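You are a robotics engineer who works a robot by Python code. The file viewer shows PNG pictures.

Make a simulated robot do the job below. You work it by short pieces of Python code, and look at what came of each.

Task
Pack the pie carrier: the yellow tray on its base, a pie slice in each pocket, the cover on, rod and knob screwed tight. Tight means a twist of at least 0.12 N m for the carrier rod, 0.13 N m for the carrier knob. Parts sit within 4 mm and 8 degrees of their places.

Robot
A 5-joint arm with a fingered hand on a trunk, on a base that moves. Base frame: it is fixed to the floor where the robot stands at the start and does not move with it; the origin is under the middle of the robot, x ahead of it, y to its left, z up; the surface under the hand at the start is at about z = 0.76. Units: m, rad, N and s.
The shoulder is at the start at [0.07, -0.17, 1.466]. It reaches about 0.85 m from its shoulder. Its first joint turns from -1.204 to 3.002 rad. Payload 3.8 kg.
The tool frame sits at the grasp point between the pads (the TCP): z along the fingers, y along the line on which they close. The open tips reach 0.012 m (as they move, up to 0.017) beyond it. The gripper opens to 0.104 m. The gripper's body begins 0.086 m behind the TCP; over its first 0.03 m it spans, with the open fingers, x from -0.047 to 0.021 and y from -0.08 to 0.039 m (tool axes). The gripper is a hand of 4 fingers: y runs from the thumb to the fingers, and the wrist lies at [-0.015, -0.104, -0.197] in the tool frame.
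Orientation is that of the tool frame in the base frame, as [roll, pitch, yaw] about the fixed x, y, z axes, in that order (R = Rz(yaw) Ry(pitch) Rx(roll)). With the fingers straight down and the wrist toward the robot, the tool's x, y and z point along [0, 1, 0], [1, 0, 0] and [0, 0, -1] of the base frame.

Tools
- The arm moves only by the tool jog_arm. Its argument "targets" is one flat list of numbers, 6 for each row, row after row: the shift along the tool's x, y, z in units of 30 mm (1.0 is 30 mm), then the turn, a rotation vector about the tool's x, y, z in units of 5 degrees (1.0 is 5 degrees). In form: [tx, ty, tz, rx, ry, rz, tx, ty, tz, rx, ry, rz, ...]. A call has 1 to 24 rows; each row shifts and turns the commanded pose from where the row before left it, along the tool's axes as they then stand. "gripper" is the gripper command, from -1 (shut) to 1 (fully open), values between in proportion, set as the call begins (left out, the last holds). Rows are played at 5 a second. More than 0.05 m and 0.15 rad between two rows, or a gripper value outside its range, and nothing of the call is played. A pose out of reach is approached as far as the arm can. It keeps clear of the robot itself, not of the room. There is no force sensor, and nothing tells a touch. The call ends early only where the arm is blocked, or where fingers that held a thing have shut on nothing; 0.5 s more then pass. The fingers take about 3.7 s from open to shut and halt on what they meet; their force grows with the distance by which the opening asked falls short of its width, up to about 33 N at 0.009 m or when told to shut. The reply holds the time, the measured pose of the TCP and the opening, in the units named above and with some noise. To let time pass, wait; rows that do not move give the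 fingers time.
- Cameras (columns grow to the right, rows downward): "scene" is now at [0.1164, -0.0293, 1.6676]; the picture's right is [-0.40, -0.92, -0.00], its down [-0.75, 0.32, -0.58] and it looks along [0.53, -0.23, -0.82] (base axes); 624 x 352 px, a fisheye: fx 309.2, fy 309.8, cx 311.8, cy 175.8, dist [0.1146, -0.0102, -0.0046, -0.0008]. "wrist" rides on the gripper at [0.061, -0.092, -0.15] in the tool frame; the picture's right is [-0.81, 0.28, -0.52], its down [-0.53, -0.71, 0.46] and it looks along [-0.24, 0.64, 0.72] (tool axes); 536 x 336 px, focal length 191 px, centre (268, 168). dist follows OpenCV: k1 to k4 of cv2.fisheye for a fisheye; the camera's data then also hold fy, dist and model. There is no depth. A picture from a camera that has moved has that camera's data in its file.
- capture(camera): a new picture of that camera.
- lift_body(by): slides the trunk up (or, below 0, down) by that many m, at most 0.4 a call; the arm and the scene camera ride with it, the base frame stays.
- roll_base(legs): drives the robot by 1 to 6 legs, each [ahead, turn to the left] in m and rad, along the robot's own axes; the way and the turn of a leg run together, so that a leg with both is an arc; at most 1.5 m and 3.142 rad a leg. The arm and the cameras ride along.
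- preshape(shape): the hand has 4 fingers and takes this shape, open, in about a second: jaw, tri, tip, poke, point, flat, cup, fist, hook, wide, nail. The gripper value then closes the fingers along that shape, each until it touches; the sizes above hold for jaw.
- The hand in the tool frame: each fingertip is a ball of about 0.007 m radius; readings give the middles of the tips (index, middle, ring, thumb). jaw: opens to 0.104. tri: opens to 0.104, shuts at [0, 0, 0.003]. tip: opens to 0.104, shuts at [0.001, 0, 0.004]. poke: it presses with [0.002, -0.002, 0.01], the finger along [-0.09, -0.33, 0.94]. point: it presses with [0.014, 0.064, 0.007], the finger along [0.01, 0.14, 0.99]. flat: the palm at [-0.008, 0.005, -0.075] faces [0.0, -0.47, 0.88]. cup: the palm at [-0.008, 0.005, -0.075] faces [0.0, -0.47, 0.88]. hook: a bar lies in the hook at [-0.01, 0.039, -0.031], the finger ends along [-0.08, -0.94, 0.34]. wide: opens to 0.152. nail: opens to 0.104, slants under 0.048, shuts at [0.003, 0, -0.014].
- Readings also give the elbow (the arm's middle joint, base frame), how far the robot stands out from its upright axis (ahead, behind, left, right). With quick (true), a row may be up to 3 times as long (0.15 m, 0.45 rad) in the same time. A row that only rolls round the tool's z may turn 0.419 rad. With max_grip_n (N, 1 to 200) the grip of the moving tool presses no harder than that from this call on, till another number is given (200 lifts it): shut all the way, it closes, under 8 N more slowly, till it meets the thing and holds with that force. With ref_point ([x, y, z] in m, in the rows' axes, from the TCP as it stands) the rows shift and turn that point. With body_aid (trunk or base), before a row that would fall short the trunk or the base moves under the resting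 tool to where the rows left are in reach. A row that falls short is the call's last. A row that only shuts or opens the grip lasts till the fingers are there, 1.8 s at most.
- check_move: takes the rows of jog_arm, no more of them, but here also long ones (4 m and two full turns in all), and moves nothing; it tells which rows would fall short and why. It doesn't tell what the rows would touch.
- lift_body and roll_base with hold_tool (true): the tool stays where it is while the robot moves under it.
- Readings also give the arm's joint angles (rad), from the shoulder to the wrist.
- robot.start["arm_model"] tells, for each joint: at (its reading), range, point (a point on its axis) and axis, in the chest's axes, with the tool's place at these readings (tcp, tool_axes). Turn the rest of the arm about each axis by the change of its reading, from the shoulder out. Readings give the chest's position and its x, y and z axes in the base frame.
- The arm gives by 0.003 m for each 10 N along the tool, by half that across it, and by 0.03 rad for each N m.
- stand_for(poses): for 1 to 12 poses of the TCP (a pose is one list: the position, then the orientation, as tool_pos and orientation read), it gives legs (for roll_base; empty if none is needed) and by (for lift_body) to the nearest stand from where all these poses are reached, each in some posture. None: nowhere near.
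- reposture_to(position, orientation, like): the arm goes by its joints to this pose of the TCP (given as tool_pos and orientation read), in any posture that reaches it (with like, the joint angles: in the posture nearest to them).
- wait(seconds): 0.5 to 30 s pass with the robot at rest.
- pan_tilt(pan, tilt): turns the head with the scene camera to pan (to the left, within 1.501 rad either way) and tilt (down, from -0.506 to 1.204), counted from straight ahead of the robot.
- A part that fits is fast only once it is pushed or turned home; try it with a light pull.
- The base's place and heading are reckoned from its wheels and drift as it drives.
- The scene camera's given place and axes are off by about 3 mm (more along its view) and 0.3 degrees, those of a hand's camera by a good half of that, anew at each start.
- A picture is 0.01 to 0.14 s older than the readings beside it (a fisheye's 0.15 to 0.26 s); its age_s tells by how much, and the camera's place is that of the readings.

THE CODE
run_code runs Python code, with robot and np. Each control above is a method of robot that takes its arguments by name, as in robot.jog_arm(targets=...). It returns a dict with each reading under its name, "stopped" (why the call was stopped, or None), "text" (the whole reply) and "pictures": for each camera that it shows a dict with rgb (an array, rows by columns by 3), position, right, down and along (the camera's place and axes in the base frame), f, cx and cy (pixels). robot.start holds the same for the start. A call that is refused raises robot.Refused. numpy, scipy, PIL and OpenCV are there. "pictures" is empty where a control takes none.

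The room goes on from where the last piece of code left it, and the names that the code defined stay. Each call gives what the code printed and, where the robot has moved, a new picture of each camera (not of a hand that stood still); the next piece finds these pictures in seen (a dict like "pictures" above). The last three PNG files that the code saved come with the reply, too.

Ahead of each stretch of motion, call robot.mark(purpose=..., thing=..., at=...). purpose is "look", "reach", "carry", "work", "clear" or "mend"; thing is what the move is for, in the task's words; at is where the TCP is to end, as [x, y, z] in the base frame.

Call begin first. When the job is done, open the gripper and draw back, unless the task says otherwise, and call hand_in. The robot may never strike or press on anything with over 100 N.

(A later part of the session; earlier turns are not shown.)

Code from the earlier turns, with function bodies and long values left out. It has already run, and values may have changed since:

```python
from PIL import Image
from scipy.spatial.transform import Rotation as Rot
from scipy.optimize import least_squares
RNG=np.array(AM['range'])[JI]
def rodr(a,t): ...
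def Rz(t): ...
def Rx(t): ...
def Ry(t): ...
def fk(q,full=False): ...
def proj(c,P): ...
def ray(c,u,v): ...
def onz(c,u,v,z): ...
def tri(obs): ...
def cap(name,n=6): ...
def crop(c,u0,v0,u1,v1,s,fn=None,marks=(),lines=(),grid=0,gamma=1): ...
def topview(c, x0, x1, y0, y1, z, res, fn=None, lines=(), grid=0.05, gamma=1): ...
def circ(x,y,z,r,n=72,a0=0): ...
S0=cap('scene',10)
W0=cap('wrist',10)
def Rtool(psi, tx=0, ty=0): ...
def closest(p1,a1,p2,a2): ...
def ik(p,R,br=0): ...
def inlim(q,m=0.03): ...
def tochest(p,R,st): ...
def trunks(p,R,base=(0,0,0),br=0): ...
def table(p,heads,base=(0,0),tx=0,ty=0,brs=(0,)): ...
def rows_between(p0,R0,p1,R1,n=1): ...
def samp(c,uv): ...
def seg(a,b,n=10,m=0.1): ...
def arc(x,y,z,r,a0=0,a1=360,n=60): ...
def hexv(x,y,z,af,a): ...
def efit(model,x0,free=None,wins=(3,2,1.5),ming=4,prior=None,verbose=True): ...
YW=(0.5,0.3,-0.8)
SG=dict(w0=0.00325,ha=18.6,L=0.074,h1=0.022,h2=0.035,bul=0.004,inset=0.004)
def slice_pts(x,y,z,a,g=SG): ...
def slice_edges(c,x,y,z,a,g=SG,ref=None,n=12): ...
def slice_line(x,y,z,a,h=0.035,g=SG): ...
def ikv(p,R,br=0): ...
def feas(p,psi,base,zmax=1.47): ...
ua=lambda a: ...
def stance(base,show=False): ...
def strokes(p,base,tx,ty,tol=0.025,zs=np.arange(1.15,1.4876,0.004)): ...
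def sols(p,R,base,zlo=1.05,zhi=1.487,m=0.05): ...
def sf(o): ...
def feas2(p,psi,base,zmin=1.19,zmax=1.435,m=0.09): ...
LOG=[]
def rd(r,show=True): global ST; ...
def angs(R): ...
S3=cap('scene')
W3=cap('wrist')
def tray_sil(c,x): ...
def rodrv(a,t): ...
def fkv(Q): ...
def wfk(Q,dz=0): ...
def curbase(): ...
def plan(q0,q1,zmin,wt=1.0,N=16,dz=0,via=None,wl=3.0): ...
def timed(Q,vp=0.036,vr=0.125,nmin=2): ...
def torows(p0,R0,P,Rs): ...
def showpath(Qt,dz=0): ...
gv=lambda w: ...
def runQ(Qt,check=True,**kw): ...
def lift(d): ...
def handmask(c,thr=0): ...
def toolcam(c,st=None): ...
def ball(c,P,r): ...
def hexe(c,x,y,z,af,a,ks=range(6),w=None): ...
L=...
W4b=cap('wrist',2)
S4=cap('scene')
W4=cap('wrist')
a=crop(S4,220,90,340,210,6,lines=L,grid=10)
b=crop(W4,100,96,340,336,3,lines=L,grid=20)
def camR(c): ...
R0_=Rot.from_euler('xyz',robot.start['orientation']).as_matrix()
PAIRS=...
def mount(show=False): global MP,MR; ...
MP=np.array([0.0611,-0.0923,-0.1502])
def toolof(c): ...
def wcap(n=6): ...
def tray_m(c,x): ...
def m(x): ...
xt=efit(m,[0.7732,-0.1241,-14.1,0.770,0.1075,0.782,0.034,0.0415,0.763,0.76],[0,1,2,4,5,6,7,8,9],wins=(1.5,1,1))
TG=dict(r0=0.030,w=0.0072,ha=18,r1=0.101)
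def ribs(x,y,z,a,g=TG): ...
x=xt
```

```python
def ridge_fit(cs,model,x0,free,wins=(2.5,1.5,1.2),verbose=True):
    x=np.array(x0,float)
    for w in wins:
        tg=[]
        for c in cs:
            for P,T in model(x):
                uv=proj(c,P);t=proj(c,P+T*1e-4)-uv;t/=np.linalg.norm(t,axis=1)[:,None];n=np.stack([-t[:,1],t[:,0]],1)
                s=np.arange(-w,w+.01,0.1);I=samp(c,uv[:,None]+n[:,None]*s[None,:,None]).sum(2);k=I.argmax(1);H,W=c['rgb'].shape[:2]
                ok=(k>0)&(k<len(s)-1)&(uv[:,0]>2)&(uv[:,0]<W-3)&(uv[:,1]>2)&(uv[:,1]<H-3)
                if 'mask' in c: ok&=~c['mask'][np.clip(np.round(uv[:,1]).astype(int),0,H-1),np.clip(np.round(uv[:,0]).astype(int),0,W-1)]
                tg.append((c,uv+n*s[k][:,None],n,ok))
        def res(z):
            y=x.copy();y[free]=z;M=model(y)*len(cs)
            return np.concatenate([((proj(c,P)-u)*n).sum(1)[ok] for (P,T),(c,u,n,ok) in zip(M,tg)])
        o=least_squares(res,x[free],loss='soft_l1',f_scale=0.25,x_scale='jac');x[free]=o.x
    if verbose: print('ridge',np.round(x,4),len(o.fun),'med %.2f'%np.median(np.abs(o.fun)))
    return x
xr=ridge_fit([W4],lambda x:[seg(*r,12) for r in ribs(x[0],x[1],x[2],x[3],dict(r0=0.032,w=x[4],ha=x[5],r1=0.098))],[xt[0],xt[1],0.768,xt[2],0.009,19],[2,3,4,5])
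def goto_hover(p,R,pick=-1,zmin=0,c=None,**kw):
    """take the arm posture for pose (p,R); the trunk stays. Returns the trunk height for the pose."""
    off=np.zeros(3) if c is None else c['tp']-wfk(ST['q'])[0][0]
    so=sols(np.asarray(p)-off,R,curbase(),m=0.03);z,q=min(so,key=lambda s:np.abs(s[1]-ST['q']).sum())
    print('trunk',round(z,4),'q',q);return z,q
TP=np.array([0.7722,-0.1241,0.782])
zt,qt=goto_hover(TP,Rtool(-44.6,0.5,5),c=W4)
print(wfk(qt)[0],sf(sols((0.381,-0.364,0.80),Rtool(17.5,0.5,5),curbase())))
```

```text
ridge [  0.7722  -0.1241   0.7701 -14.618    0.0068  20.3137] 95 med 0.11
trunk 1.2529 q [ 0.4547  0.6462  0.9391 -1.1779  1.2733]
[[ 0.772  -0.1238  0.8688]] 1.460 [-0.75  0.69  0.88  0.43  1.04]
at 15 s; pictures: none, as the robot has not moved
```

```python
def lin(q1,n=None,**k):
    Q=ST['q']+(q1-ST['q'])*np.linspace(0,1,5)[:,None];return timed(Q,nmin=n or 2,**k)
TP=np.array([0.7722,-0.1241,0.7825]);TR=Rtool(-44.6,-1.5,6)
zt,qt=goto_hover(TP,TR,c=W4)
robot.mark(purpose='reach',thing='yellow tray',at=list(TP))
if runQ(lin(qt),gripper=gv(0.056)):
    lift(zt+0.018-ST['cp'][2])
    W5=wcap();W5['mask']=handmask(W5);W5['mask'][165:195,252:290]=True;W5['mask'][222:260,232:275]=True
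    x=efit(lambda x:tray_m(W5,x),xt,[0,1,2,3,5],wins=(3,2,1,1))
    x=efit(lambda x:tray_m(W5,x)+tray_m(W4,x),xt,[0,1,2,3,4,5,6],wins=(2,1.5,1,1))
    crop(W5,125,100,345,330,5,'a.png',gamma=0.7,lines=[circ(x[0],x[1],x[3],x[4]),hexv(x[0],x[1],x[5],x[6],x[2]),hexv(x[0],x[1],x[5],x[7],x[2])])
    print(ST['fingertips'])
```

```text
trunk 1.2313 q [ 0.412   0.6702  1.0584 -1.2385  1.3017]
t 16.4 stop None | p [ 0.7727 -0.1251  0.8906] psi,tx,ty [-44.58  -1.69   6.19] w 0.0548 | q [ 0.41   0.672  1.061 -1.236  1.302] | chest [ 0.0006 -0.0006  1.3398] base [0.0001, -0.0038, 0.694] | fk-p mm [0.  0.6 0.9]
{"joints allow a turn about the tool's z of": [0.0, 0.0]}
q err [-0.002   0.0018  0.0026  0.0025  0.0003]
t 18.0 stop None | p [ 0.7725 -0.1252  0.8021] psi,tx,ty [-44.51  -1.63   6.08] w 0.0548 | q [ 0.407  0.672  1.063 -1.236  1.304] | chest [0.0002 0.0001 1.2515] base [0.0001, -0.0038, 0.694] | fk-p mm [-0.7  1.1  0.7]
tool (cam) [ 0.772  -0.1244  0.8008] [-44.56  -1.8    6.14]
fit [  0.7721  -0.1238 -14.5846   0.7694   0.108    0.7824   0.0338   0.0423   0.7623   0.7603] n 118 med|r| 0.10
fit [  0.7724  -0.1243 -14.213    0.769    0.1083   0.7822   0.034    0.0423   0.7623   0.7603] n 274 med|r| 0.20
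[[0.0078, 0.0348, 0.0039], [-0.009, 0.035, 0.0026], [-0.0242, -0.0062, -0.0546], [-0.0009, -0.0352, 0.0024]]
at 18 s; pictures: scene, wrist, a.png
```

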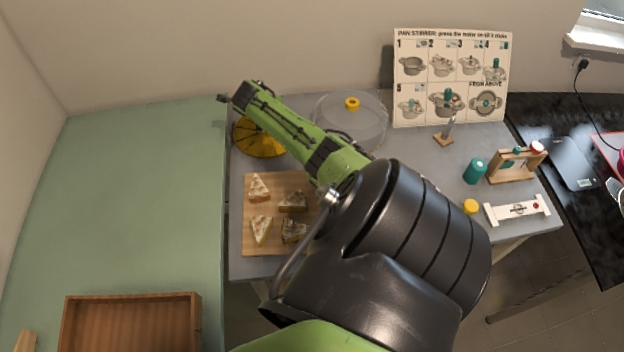

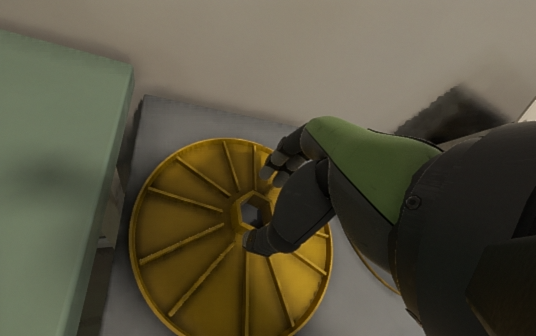

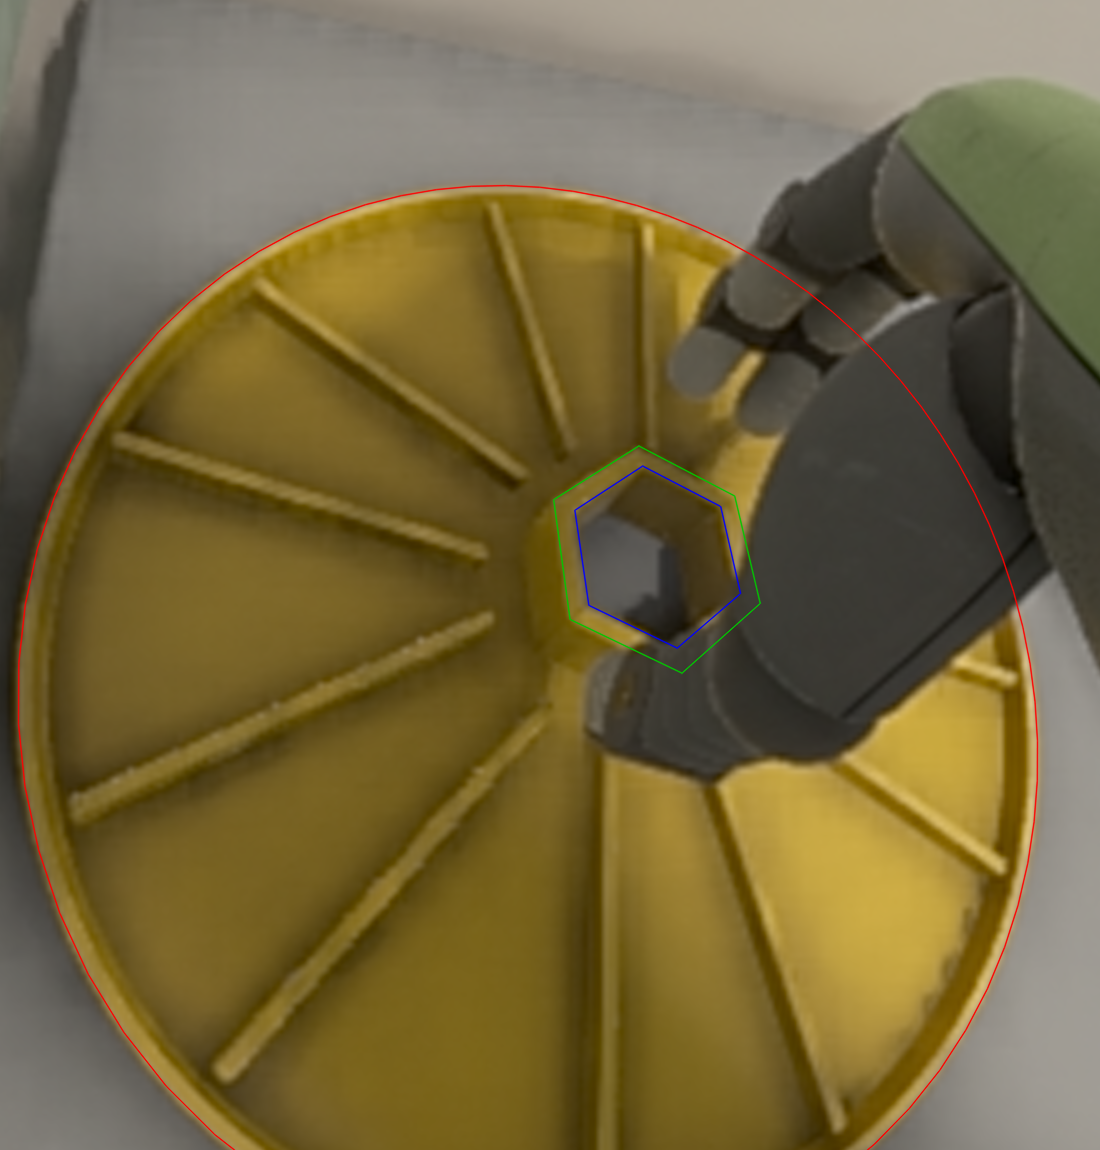

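```python
def grip(g,n=None,rows=1):
    kw={} if n is None else dict(max_grip_n=n)
    r=robot.jog_arm(targets=[0]*6*rows,gripper=g,**kw);rd(r);print('tips',r['fingertips'])
    if r['stopped']:print(r['text'])
lift(0.7805-W5['tp'][2])
grip(-1,18)
W6=wcap();W6['mask']=W5['mask'].copy();W6['mask'][175:200,248:290]=True;W6['mask'][215:260,232:275]=True
x=efit(lambda x:tray_m(W6,x),xt,[0,1,2,3,5],wins=(3,2,1,1))
crop(W6,125,100,365,336,5,'a.png',gamma=0.7,lines=[circ(x[0],x[1],x[3],x[4]),hexv(x[0],x[1],x[5],x[6],x[2]),hexv(x[0],x[1],x[5],x[7],x[2])])
```

```text
t 18.9 stop None | p [ 0.7719 -0.1247  0.7828] psi,tx,ty [-44.52  -1.74   6.13] w 0.055 | q [ 0.407  0.674  1.065 -1.237  1.304] | chest [-0.0018 -0.0007  1.2303] base [0.0001, -0.0039, 0.694] | fk-p mm [-1.5 -1.   0.2]
t 20.6 stop None | p [ 0.7724 -0.1252  0.7803] psi,tx,ty [-44.39  -1.57   6.13] w 0.0347 | q [ 0.408  0.67   1.059 -1.234  1.304] | chest [-0.0013 -0.0008  1.2303] base [0.0001, -0.0038, 0.694] | fk-p mm [-2.6  0.8 -0.3]
{"joints allow a turn about the tool's z of": [0.0, 0.0]}
tips [[0.0093, 0.023, 0.0046], [-0.009, 0.0228, 0.0042], [-0.0255, -0.0065, -0.0592], [-0.0004, -0.0283, 0.0027]]
tool (cam) [ 0.7723 -0.1248  0.7808] [-44.54  -1.72   6.18]
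fit [  0.7714  -0.1228 -15.4289   0.7704   0.108    0.783    0.0338   0.0423   0.7623   0.7603] n 100 med|r| 0.10
at 21 s; pictures: scene, wrist, a.png
```

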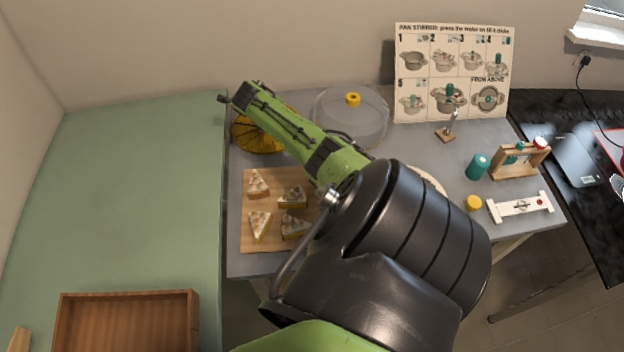

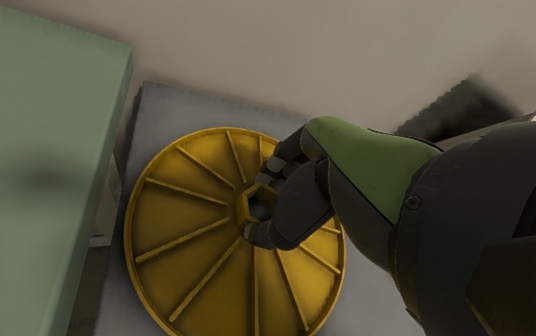

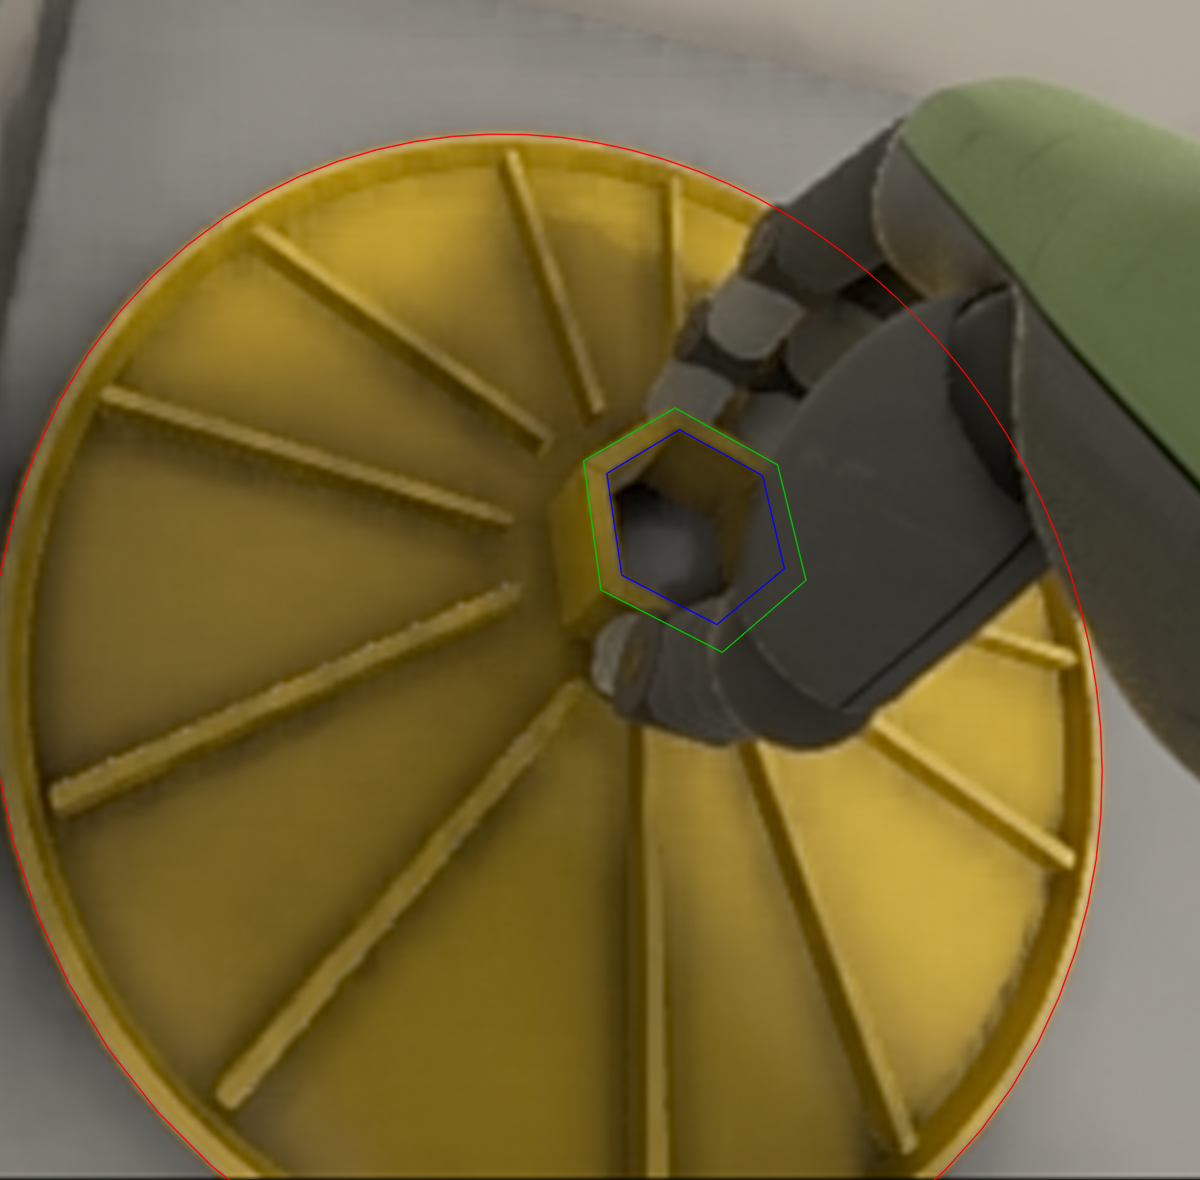

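```python
def xf(E,R,t): return [(e[0],(e[1][0]@R.T+t,e[1][1]@R.T))+tuple(e[2:]) for e in E]
def Robj(x): return Rot.from_rotvec(np.radians([x[4],x[5],0])).as_matrix()@Rz(np.radians(x[3]))
def tray6(c,x): # origin: middle of the underside
    return xf([(c,arc(0,0,0.010,0.108,n=150),YW)]+hexe(c,0,0,0.023,0.0338,0),Robj(x),x[:3])
RG=dict(r0=0.032,w=0.0068,ha=20.3,r1=0.098)
def tray_fit(c,x0,free=None):
    x=efit(lambda x:tray6(c,x),x0,free,wins=(3,2,1,1))
    def mm(y):
        R=Robj(y);return [seg(*(r@R.T+y[:3]),12) for r in ribs(0,0,0.010,0,RG)]
    y=ridge_fit([c],mm,x,[0,1,3],wins=(2,1.5,1.2));return x,y
robot.mark(purpose='carry',thing='yellow tray',at=[0.381,-0.364,0.80])
lift(0.03)
W7=wcap();W7['mask']=W6['mask']
x,y=tray_fit(W7,[0.7714,-0.1228,0.790,-15,0,0]);print(ST['fingertips'])
# slices in the first and the second stand's hand pictures
print(SG)
crop(W3,45,125,245,336,6,'a.png',gamma=0.7,grid=10)
```

```text
t 21.7 stop None | p [ 0.7722 -0.1253  0.8101] psi,tx,ty [-44.39  -1.57   6.13] w 0.0342 | q [ 0.407  0.672  1.065 -1.237  1.304] | chest [ 0.0011 -0.0004  1.2589] base [0.0001, -0.0039, 0.694] | fk-p mm [ 0.2  1.3 -0.1]
tool (cam) [ 0.7726 -0.1245  0.8107] [-44.51  -1.78   6.1 ]
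fit [  0.7717  -0.1226   0.7901 -14.3451  -0.9671   0.8672] n 99 med|r| 0.09
ridge [  0.7712  -0.1224   0.7901 -14.4156  -0.9671   0.8672] 87 med 0.19
[[0.0087, 0.0219, 0.004], [-0.0079, 0.023, 0.004], [-0.0249, -0.0049, -0.0647], [-0.0004, -0.0283, 0.0027]]
{'w0': 0.00325, 'ha': 18.6, 'L': 0.074, 'h1': 0.022, 'h2': 0.035, 'bul': 0.004, 'inset': 0.004}
at 22 s; pictures: scene, wrist, a.png
```

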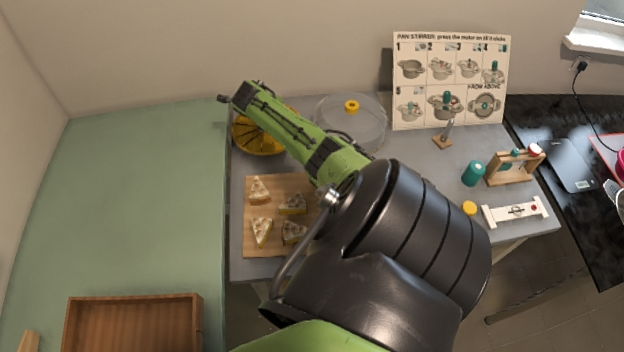

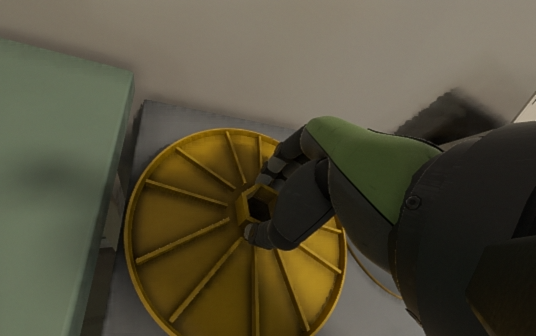

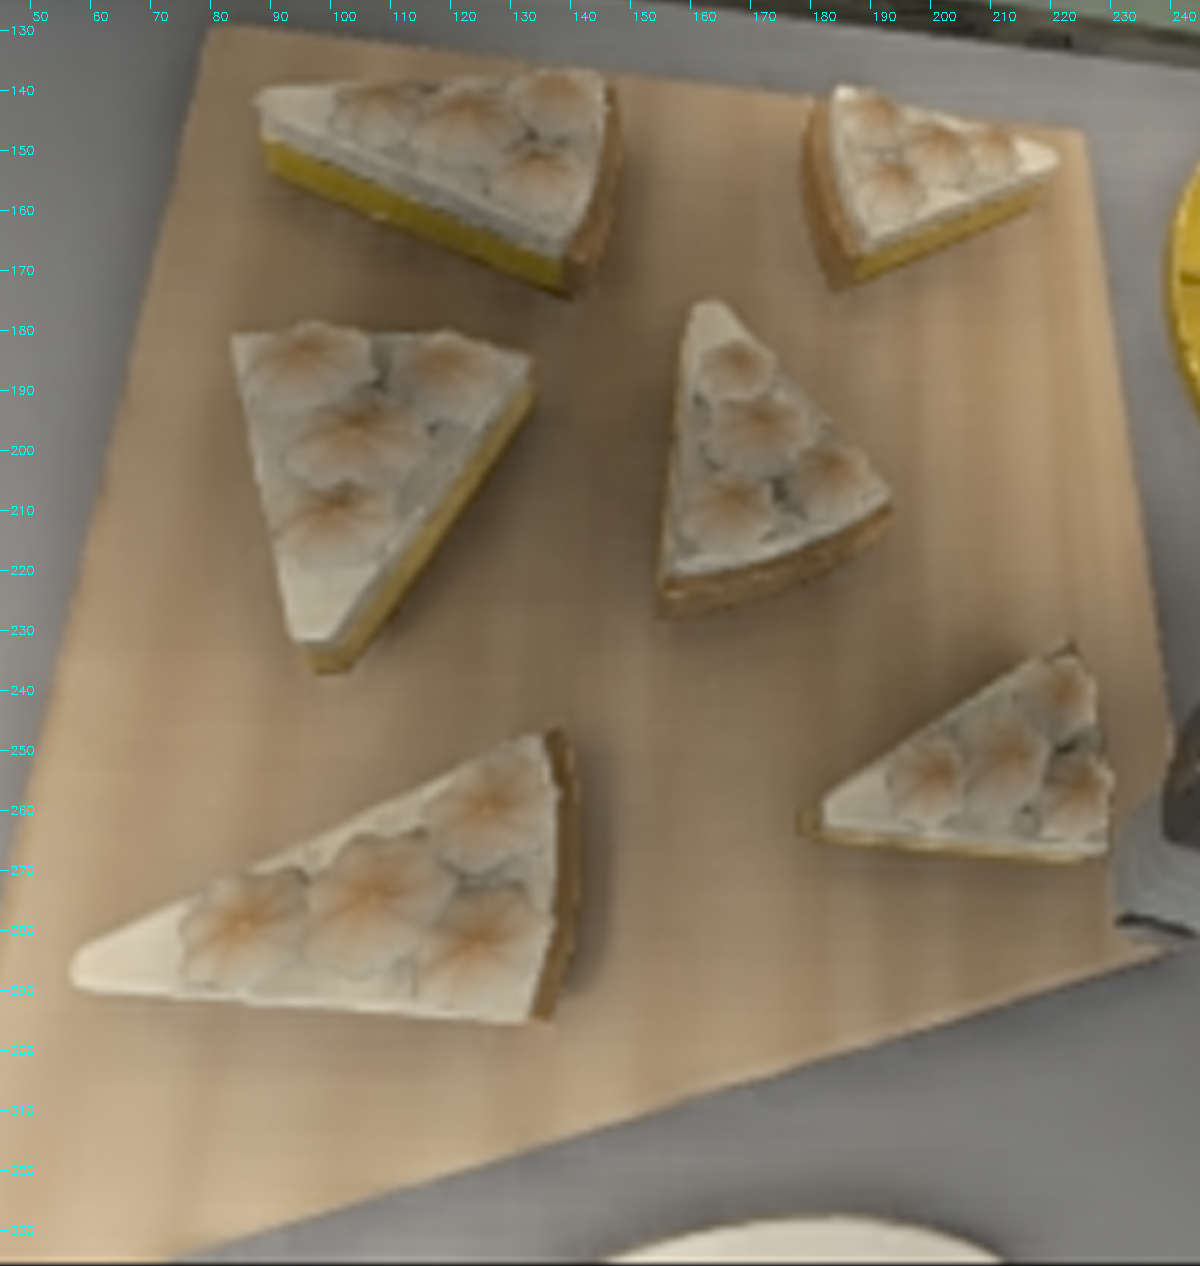

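```python
xo=(x+y)/2
HP=W7['tR'].T@(xo[:3]-W7['tp']);HR=W7['tR'].T@Robj(xo);print('in hand',HP)
W0.pop('mask',None);W3['mask']=handmask(W3);W3['mask'][245:286,226:270]=True
# base in W0: x,y,zrim,R,zplat,Rp,zboss,AF,a
def base_m(c,x):
    return [(c,arc(x[0],x[1],x[2],x[3],-100,100,60)),(c,arc(x[0],x[1],x[2],x[3],100,260,30))]+hexe(c,x[0],x[1],x[6],x[7],x[8],[5,0,1])+hexe(c,x[0],x[1],x[4],x[7],x[8],[2,3,4])
xb=efit(lambda x:base_m(W0,x),[0.378,-0.367,0.768,0.12,0.778,0.108,0.785,0.031,-13],[0,1,3,4,6,7,8],wins=(2,1.5,1))
# board: centre x,y,angle,half sizes ; shift old->new
def board_e(c,x,y,a,hx,hy,z,which):
    R=Rz(np.radians(a));P=lambda u,v:np.array([x,y,z])+R@np.array([u*hx,v*hy,0])
    return [(c,seg(P(*w[:2]),P(*w[2:]),20,0.03),(0.7,0,-0.7)) for w in which]
def m(x):
    R=Rz(np.radians(x[7]))[:2,:2];n=R@x[:2]+x[5:7];bc=R@xb[:2]+x[5:7]
    return board_e(W0,*x[:5],0.768,[(-1,-1,-1,-.4),(-1,-1,1,-1),(1,-1,1,-.75),(1,-.1,1,.8)])+board_e(W3,*n,x[2]+x[7],x[3],x[4],0.768,[(-1,-.9,-1,1),(-.4,-1,.9,-1),(1,-.6,1,1),(-1,1,-.3,1)])+[(W3,arc(*bc,0.768,xb[3],32,62,40))]
x=efit(m,[0.481,-0.108,-18,0.118,0.134,0,0,0.3],wins=(3,2,1.5))
BC=Rz(np.radians(x[7]))[:2,:2]@xb[:2]+x[5:7];BA=xb[8]+x[7];print(BC,BA,[np.degrees(np.arctan2(*(onz(W3,u,v,0.768)[:2]-BC)[::-1])) for u,v in[(150,334),(210,334)]])
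def tool_for(po,Ro): 
    R=Ro@HR.T;return np.asarray(po)-R@HP,R
TP,TR=tool_for([*BC,0.778],Rz(np.radians(BA+60)));print(TP,angs(TR),sf(sols(TP,TR,curbase())))
```

```text
in hand [-0.0016 -0.0029  0.0205]
fit [  0.3782  -0.3679   0.768    0.1208   0.7769   0.108    0.7854   0.0317 -15.7127] n 136 med|r| 0.10
fit [  0.4812  -0.107  -18.1137   0.1203   0.1353  -0.001   -0.0044   0.6572] n 189 med|r| 0.10
[ 0.3815 -0.3679] -15.055526352878521 [np.float64(72.22613192416486), np.float64(35.35399161589942)]
[ 0.3839 -0.3684  0.7986] [14.7708 -1.7201  7.3991] 1.464 [-0.68  0.66  0.74  0.55  1.06]
at 22 s; pictures: none, as the robot has not moved
```

```python
def ik5(p,R,q0,dz=0,wyaw=1.0,wtilt=1.0):
    def res(q):
        pp,RR,_=wfk(q,dz);rv=Rot.from_matrix(RR[0]@R.T).as_rotvec();return np.r_[(pp[0]-p)*300,rv*[wtilt,wtilt,wyaw]]
    o=least_squares(res,np.clip(q0,RNG[:,0]+.021,RNG[:,1]-.021),bounds=(RNG[:,0]+.02,RNG[:,1]-.02));return o.x
zt,qt=sols(TP,TR,curbase())[-1]
robot.mark(purpose='carry',thing='yellow tray',at=list(TP))
lift(1.483-ST['cp'][2])
qh=ik5(TP+[0,0,0.045],TR,qt,wyaw=0.5)
Qt=timed(plan(ST['q'],qh,0.93,wt=2.0),vp=0.032,vr=0.11);showpath(Qt)
```

```text
t 24.8 stop None | p [ 0.7721 -0.1247  1.0325] psi,tx,ty [-44.39  -1.57   6.13] w 0.033 | q [ 0.407  0.672  1.059 -1.232  1.304] | chest [ 0.0008 -0.0009  1.4837] base [0.0001, -0.0038, 0.694] | fk-p mm [ 0.1 -0.9  0.9]
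0 [ 0.767 -0.131  1.024] [-43.5  -2.5   6.2] [ 0.36  0.68  1.08 -1.2   1.32] elb [ 0.39 -0.17  1.25]
1 [ 0.754 -0.143  1.005] [-41.4  -4.    6.5] [ 0.27  0.69  1.12 -1.13  1.35] elb [ 0.38 -0.19  1.24]
2 [ 0.737 -0.158  0.983] [-38.3  -5.6   6.9] [ 0.16  0.7   1.16 -1.05  1.38] elb [ 0.36 -0.21  1.23]
3 [ 0.717 -0.173  0.964] [-34.5  -6.9   7.3] [ 0.04  0.72  1.21 -0.95  1.42] elb [ 0.34 -0.23  1.23]
4 [ 0.695 -0.19   0.949] [-29.9  -8.    7.7] [-0.09  0.75  1.25 -0.83  1.45] elb [ 0.32 -0.26  1.23]
5 [ 0.672 -0.207  0.938] [-24.2  -8.6   7.9] [-0.22  0.79  1.29 -0.7   1.48] elb [ 0.3  -0.29  1.24]
6 [ 0.65  -0.224  0.932] [-18.   -8.8   7.8] [-0.34  0.84  1.31 -0.57  1.5 ] elb [ 0.29 -0.31  1.26]
7 [ 0.631 -0.238  0.93 ] [-11.8  -8.4   7.6] [-0.45  0.89  1.33 -0.44  1.52] elb [ 0.28 -0.33  1.28]
8 [ 0.614 -0.25   0.93 ] [-5.6 -7.6  7.3] [-0.54  0.93  1.33 -0.32  1.52] elb [ 0.28 -0.35  1.29]
9 [ 0.598 -0.262  0.931] [ 0.6 -6.5  7. ] [-0.62  0.98  1.32 -0.2   1.51] elb [ 0.28 -0.36  1.31]
10 [ 0.582 -0.273  0.933] [ 6.6 -5.2  6.8] [-0.69  1.02  1.3  -0.08  1.5 ] elb [ 0.28 -0.37  1.33]
11 [ 0.565 -0.286  0.934] [12.7 -3.8  6.8] [-0.75  1.05  1.27  0.05  1.47] elb [ 0.28 -0.37  1.34]
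12 [ 0.543 -0.302  0.932] [18.6 -2.5  7.3] [-0.81  1.06  1.22  0.19  1.42] elb [ 0.28 -0.38  1.35]
13 [ 0.518 -0.318  0.923] [21.7 -1.9  8. ] [-0.83  1.03  1.16  0.3   1.36] elb [ 0.27 -0.38  1.34]
14 [ 0.492 -0.332  0.909] [22.3 -1.8  8.6] [-0.83  0.98  1.11  0.37  1.3 ] elb [ 0.25 -0.38  1.33]
15 [ 0.467 -0.343  0.894] [21.9 -1.7  9. ] [-0.83  0.92  1.06  0.42  1.25] elb [ 0.23 -0.38  1.32]
16 [ 0.442 -0.352  0.878] [21.  -1.5  9.1] [-0.82  0.86  1.    0.46  1.2 ] elb [ 0.22 -0.37  1.31]
17 [ 0.416 -0.36   0.862] [20.  -1.2  9. ] [-0.8   0.8   0.95  0.5   1.16] elb [ 0.2  -0.37  1.3 ]
18 [ 0.395 -0.366  0.85 ] [19.1 -0.8  8.8] [-0.79  0.75  0.9   0.52  1.12] elb [ 0.19 -0.36  1.29]
19 [ 0.384 -0.368  0.844] [18.7 -0.6  8.7] [-0.79  0.73  0.88  0.53  1.1 ] elb [ 0.19 -0.36  1.28]
at 25 s; pictures: scene, wrist
```

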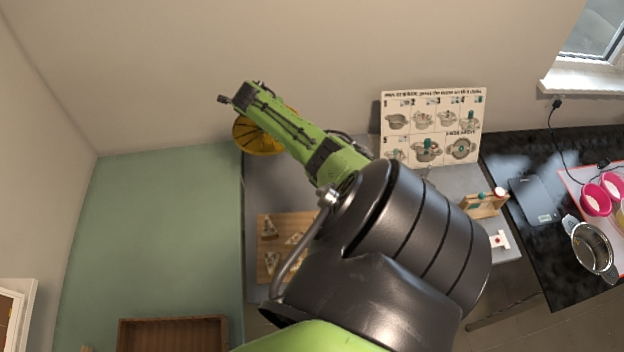

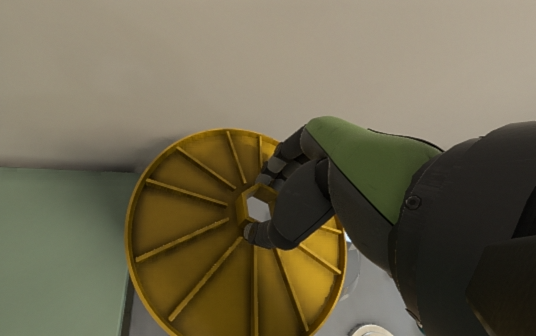

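```python
def tray_inhand(c):
    global HP,HR
    c['mask']=W6['mask'];Ro=c['tR']@HR;po=c['tp']+c['tR']@HP
    a=np.degrees(np.arctan2(Ro[1,0],Ro[0,0]));rv=np.degrees(Rot.from_matrix(Ro@Rz(np.radians(-a))).as_rotvec())
    x,y=tray_fit(c,[*po,a,rv[0],rv[1]]);xo=(x+y)/2
    HP2=c['tR'].T@(xo[:3]-c['tp']);HR2=c['tR'].T@Robj(xo);print('in hand',HP2,'change mm',np.round((HP2-HP)*1e3,1),np.round(np.degrees(Rot.from_matrix(HR2@HR.T).as_rotvec()),2));HP,HR=HP2,HR2;return xo
old=HP.copy();W8=wcap();tray_inhand(W8);print(ST['fingertips'])
if np.linalg.norm(HP-old)<0.0015 and runQ(Qt):
    W9=wcap();xo=tray_inhand(W9)
    crop(W9,90,100,380,336,5,'a.png',lines=[circ(*BC,0.768,xb[3]),hexv(*BC,0.7854,0.0317,BA)],grid=10)
```

```text
tool (cam) [ 0.7727 -0.1259  1.0325] [-44.49  -1.68   6.09]
fit [  0.7719  -0.1241   1.0116 -17.0612  -1.2646   0.9169] n 98 med|r| 0.10
ridge [  0.7717  -0.1238   1.0116 -14.8789  -1.2646   0.9169] 81 med 0.17
in hand [-0.0015 -0.0026  0.0209] change mm [0.1 0.3 0.4] [-0.48 -0.28  1.56]
[[0.0088, 0.0226, 0.005], [-0.0079, 0.023, 0.004], [-0.0251, -0.0033, -0.0642], [-0.0004, -0.0283, 0.0027]]
t 29.3 stop None | p [ 0.3828 -0.3665  0.8443] psi,tx,ty [18.62 -0.49  8.77] w 0.033 | q [-0.792  0.73   0.89   0.524  1.107] | chest [-0.0002  0.0001  1.4845] base [0.0001, -0.0038, 0.694] | fk-p mm [-0.4  0.8  0.5]
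{"joints allow a turn about the tool's z of": [0.0, 0.0]}
q err [-0.005   0.0008  0.0108 -0.007   0.0044]
tool (cam) [ 0.383  -0.3662  0.8435] [18.64 -0.44  8.89]
fit [ 0.3805 -0.3654  0.8226 47.3     1.0198  1.4098] n 99 med|r| 0.10
ridge [ 0.3799 -0.3661  0.8226 48.7071  1.0198  1.4098] 88 med 0.18
in hand [-0.0019 -0.0027  0.0209] change mm [-0.4 -0.  -0. ] [ 0.11  0.19 -0.77]
at 29 s; pictures: scene, wrist, a.png
```

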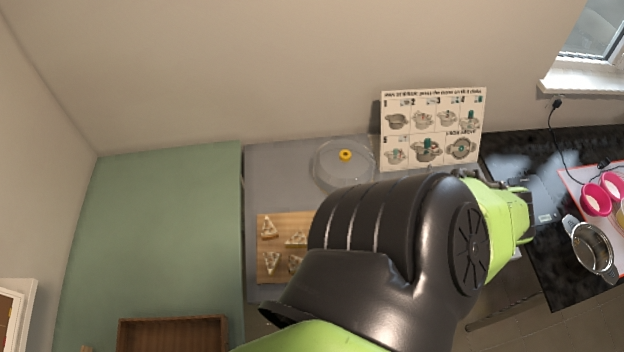

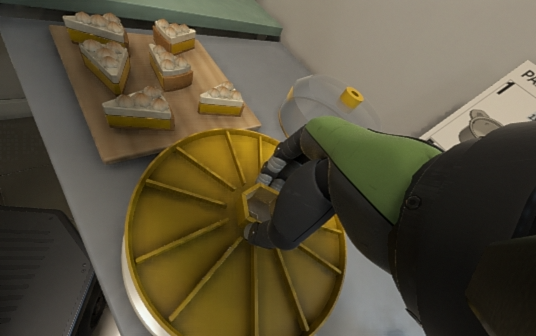

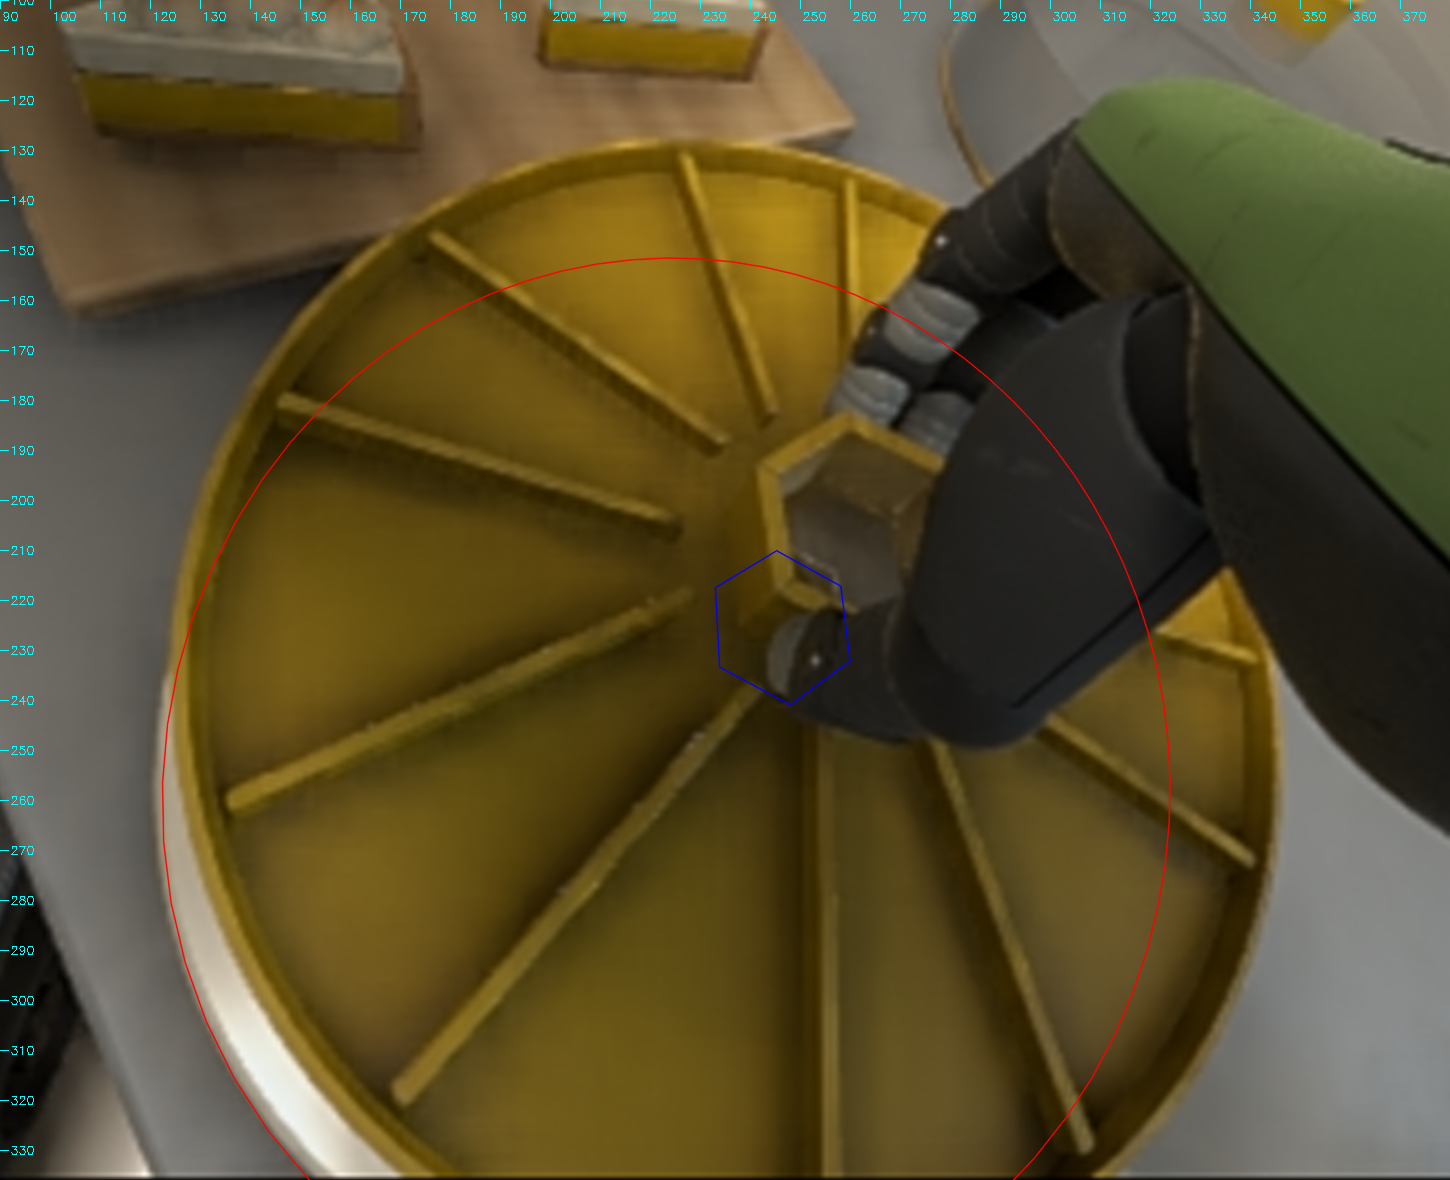

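```python
TP,TR=tool_for([*BC,0.777],Rz(np.radians(BA+61)))
zt,qt=goto_hover(TP,TR,c=W9)
if runQ(lin(qt,3)):
    lift(zt+0.014-ST['cp'][2])
    W10=wcap(10);xo=tray_inhand(W10)
    Ro=Robj(xo)
    crop(W10,90,100,380,336,5,'a.png',lines=[circ(*BC,0.768,xb[3]),hexv(*BC,0.7854,0.0317,BA)],grid=10)
    a=crop(W10,235,180,285,230,14,gamma=0.6,grid=5);b=crop(W10,235,180,285,230,14,gamma=0.6,lines=[hexv(*BC,0.7854,0.0317,BA),hexv(0,0,0,0.0338,0)@Ro.T+xo[:3],hexv(0,0,0.023,0.0338,0)@Ro.T+xo[:3]])
    Image.fromarray(np.hstack([a,b])).save('b.png')
```

```text
trunk 1.456 q [-0.7168  0.6824  0.792   0.5409  1.0623]
t 31.0 stop None | p [ 0.3843 -0.3685  0.8271] psi,tx,ty [16.64 -1.62  7.51] w 0.0328 | q [-0.716  0.684  0.791  0.545  1.061] | chest [-0.0002  0.0002  1.4845] base [0.0001, -0.0038, 0.694] | fk-p mm [-0.1  1.2  1.3]
{"joints allow a turn about the tool's z of": [0.0, 0.0]}
q err [ 0.0008  0.0016 -0.001   0.0041 -0.0013]
t 31.9 stop None | p [ 0.386  -0.3679  0.8142] psi,tx,ty [16.64 -1.62  7.51] w 0.0328 | q [-0.716  0.684  0.792  0.541  1.061] | chest [ 0.0001 -0.0003  1.4711] base [0.0001, -0.0038, 0.694] | fk-p mm [-1.4 -0.3  0.5]
tool (cam) [ 0.385  -0.3672  0.8128] [16.73 -1.66  7.5 ]
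fit [ 0.3828 -0.3663  0.7918 47.4915  1.4706  0.5327] n 100 med|r| 0.10
ridge [ 0.3822 -0.3668  0.7918 47.0747  1.4706  0.5327] 88 med 0.14
in hand [-0.0014 -0.0028  0.0209] change mm [ 0.5 -0.2 -0. ] [ 0.43  1.57 -1.12]
at 32 s; pictures: scene, wrist, a.png, b.png
```

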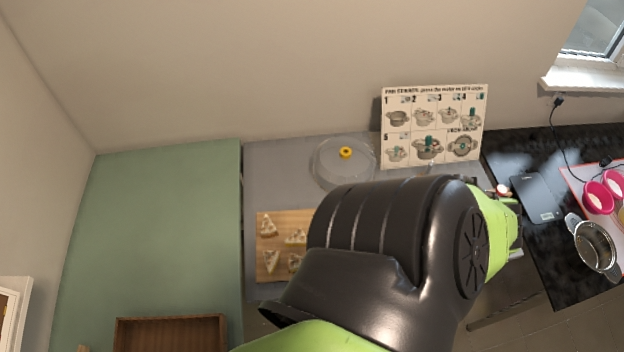

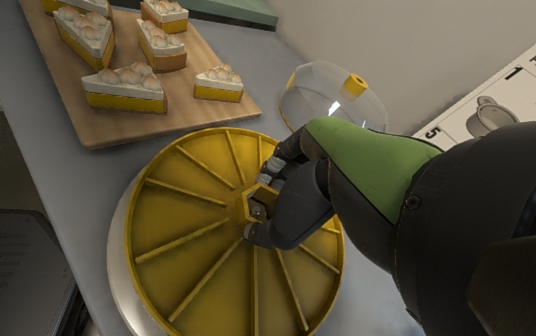

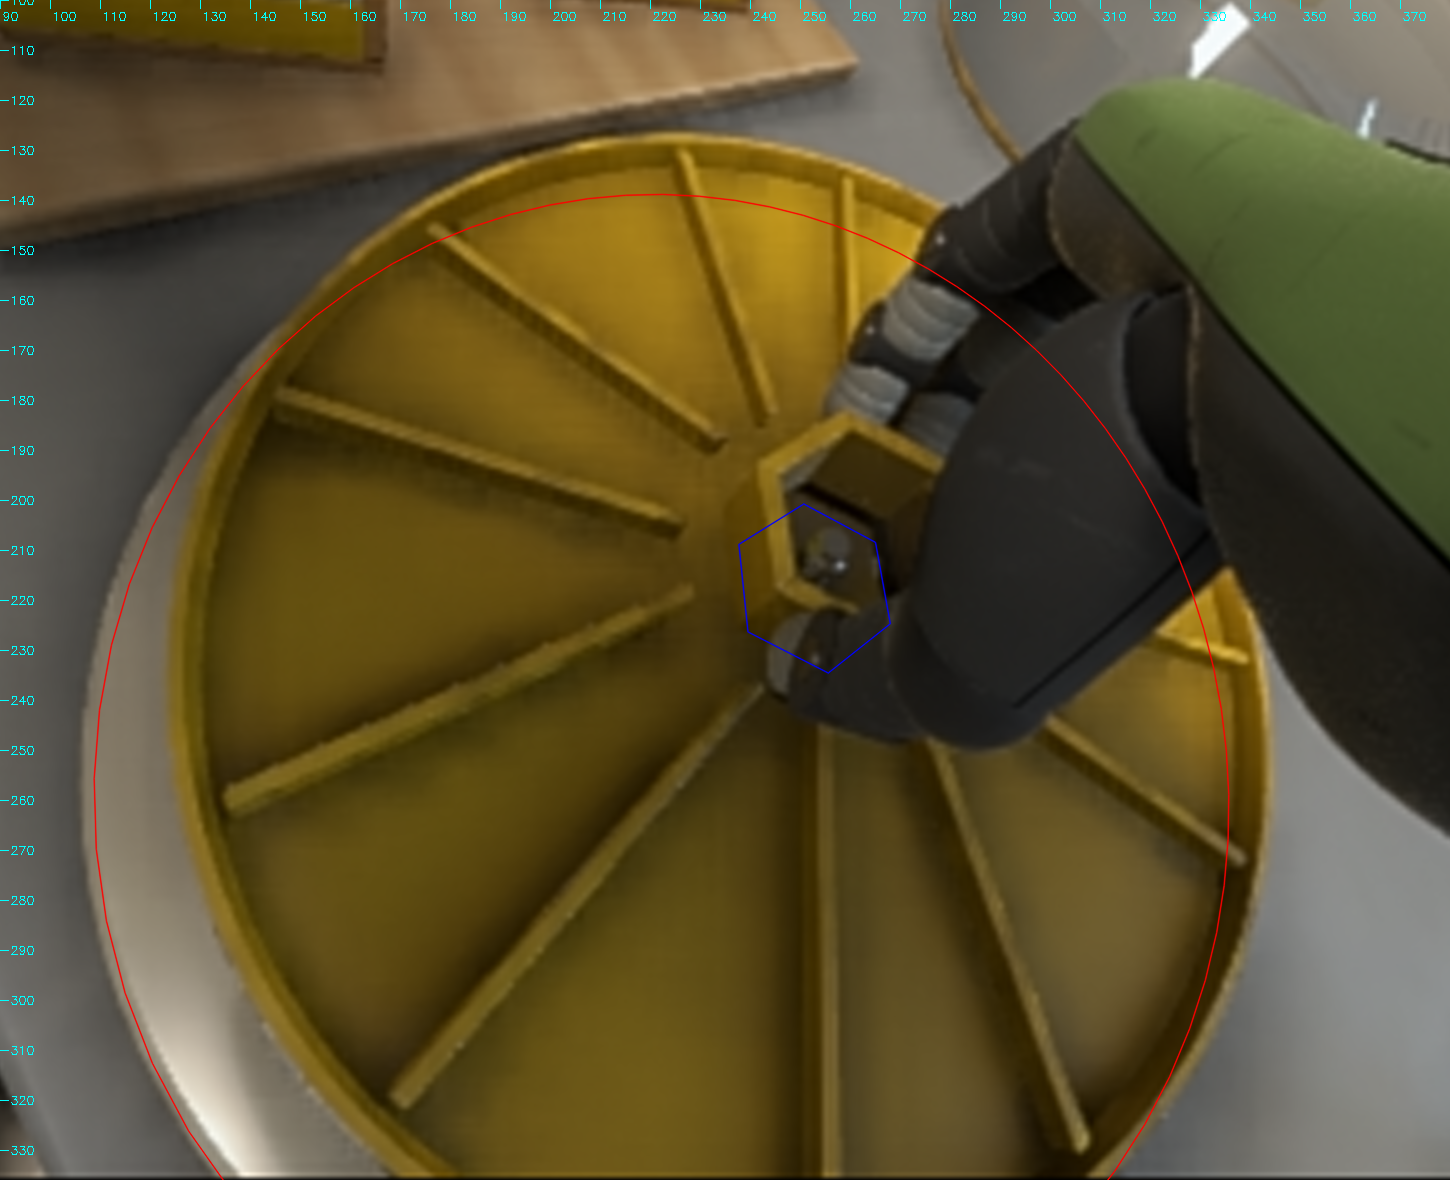

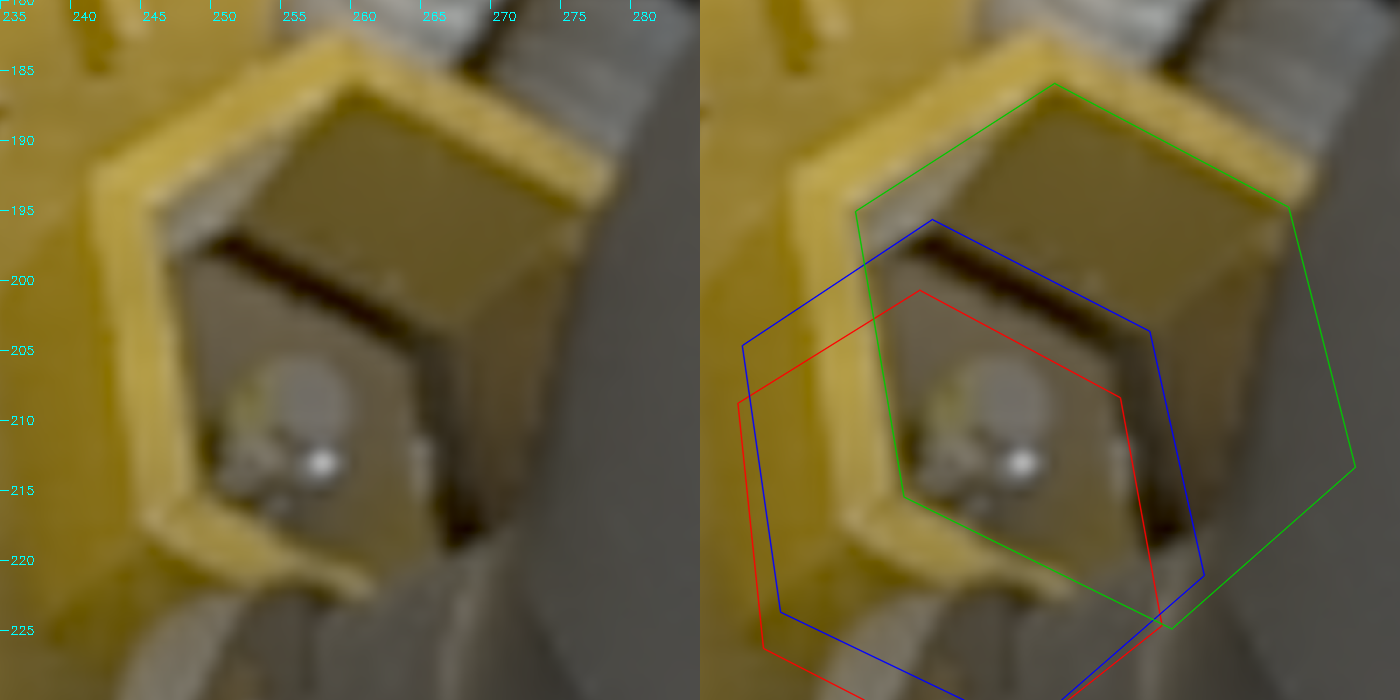

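```python
def ang_of(c,u,v,z,C): d=onz(c,u,v,z)[:2]-C;return np.degrees(np.arctan2(d[1],d[0]))%360
print([ang_of(W10,u,v,.768,BC) for u,v in[(135,175),(130,332),(257,202),(265,212)]],[ang_of(W9,u,v,.768,BC) for u,v in[(122,245),(148,332)]])
W10n={k:v for k,v in W10.items() if k!='mask'}
print(proj(W10,hexv(*BC,0.7854,0.0317,BA)))
# x,y,zrim,R,zplat,Rp,zboss,AF,a, x0,y0
def m(x):
    y=x.copy();y[:2]=x[9:11];y[8]=x[8]-0.6
    return base_m(W0,y)+[(W10n,arc(x[0],x[1],x[2],x[3],90,165,60)),(W9,arc(x[0],x[1],x[2],x[3],125,170,30))]+hexe(W10n,x[0],x[1],x[6],x[7],x[8],[0,5,0,5])
x0=np.r_[BC+[0.0005,0.002],xb[2:8],BA,xb[:2]]
x=efit(m,x0,[0,1,2,3,4,6,7,8,9,10],wins=(1.5,1.2,1))
for z in(0.766,0.768,0.770):
    x1=x.copy();x1[2]=z;efit(m,x1,[0,1,3,4,6,7,8,9,10],wins=(2,1.2,1))
a=crop(W0,165,148,200,181,20,lines=[hexv(x[9],x[10],x[6],x[7],x[8]-.6),hexv(x[9],x[10],x[4],x[7],x[8]-.6)])
b=crop(W10,240,192,275,225,20,gamma=0.6,lines=[hexv(x[0],x[1],x[6],x[7],x[8]),circ(x[0],x[1],x[6],0.004),circ(x[0],x[1],x[6]+0.011,0.0035)])
Image.fromarray(np.hstack([a,b])).save('a.png')
```

```text
[np.float64(109.68520908404115), np.float64(171.9748459085488), np.float64(12.09545003913427), np.float64(340.30936854181977)] [np.float64(139.9907650985534), np.float64(177.8114725179256)]
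[[264.9968 208.3737]
 [250.6637 200.6984]
 [237.673  208.7729]
 [239.5017 226.2845]
 [255.5585 234.4998]
 [267.9686 224.6523]
 [264.9968 208.3737]]
fit [  0.3806  -0.3649   0.773    0.1191   0.7819   0.108    0.7899   0.0313 -14.0913   0.3756  -0.3685] n 255 med|r| 0.11
fit [  0.3827  -0.3644   0.766    0.1216   0.774    0.108    0.7868   0.0308 -12.9079   0.3792  -0.3677] n 249 med|r| 0.20
fit [  0.3823  -0.3644   0.768    0.1209   0.7764   0.108    0.7873   0.0311 -13.5081   0.3781  -0.3679] n 251 med|r| 0.15
fit [  0.3816  -0.3647   0.77     0.1202   0.7789   0.108    0.7882   0.0314 -13.8639   0.3771  -0.3682] n 254 med|r| 0.13
at 32 s; pictures: a.png
```

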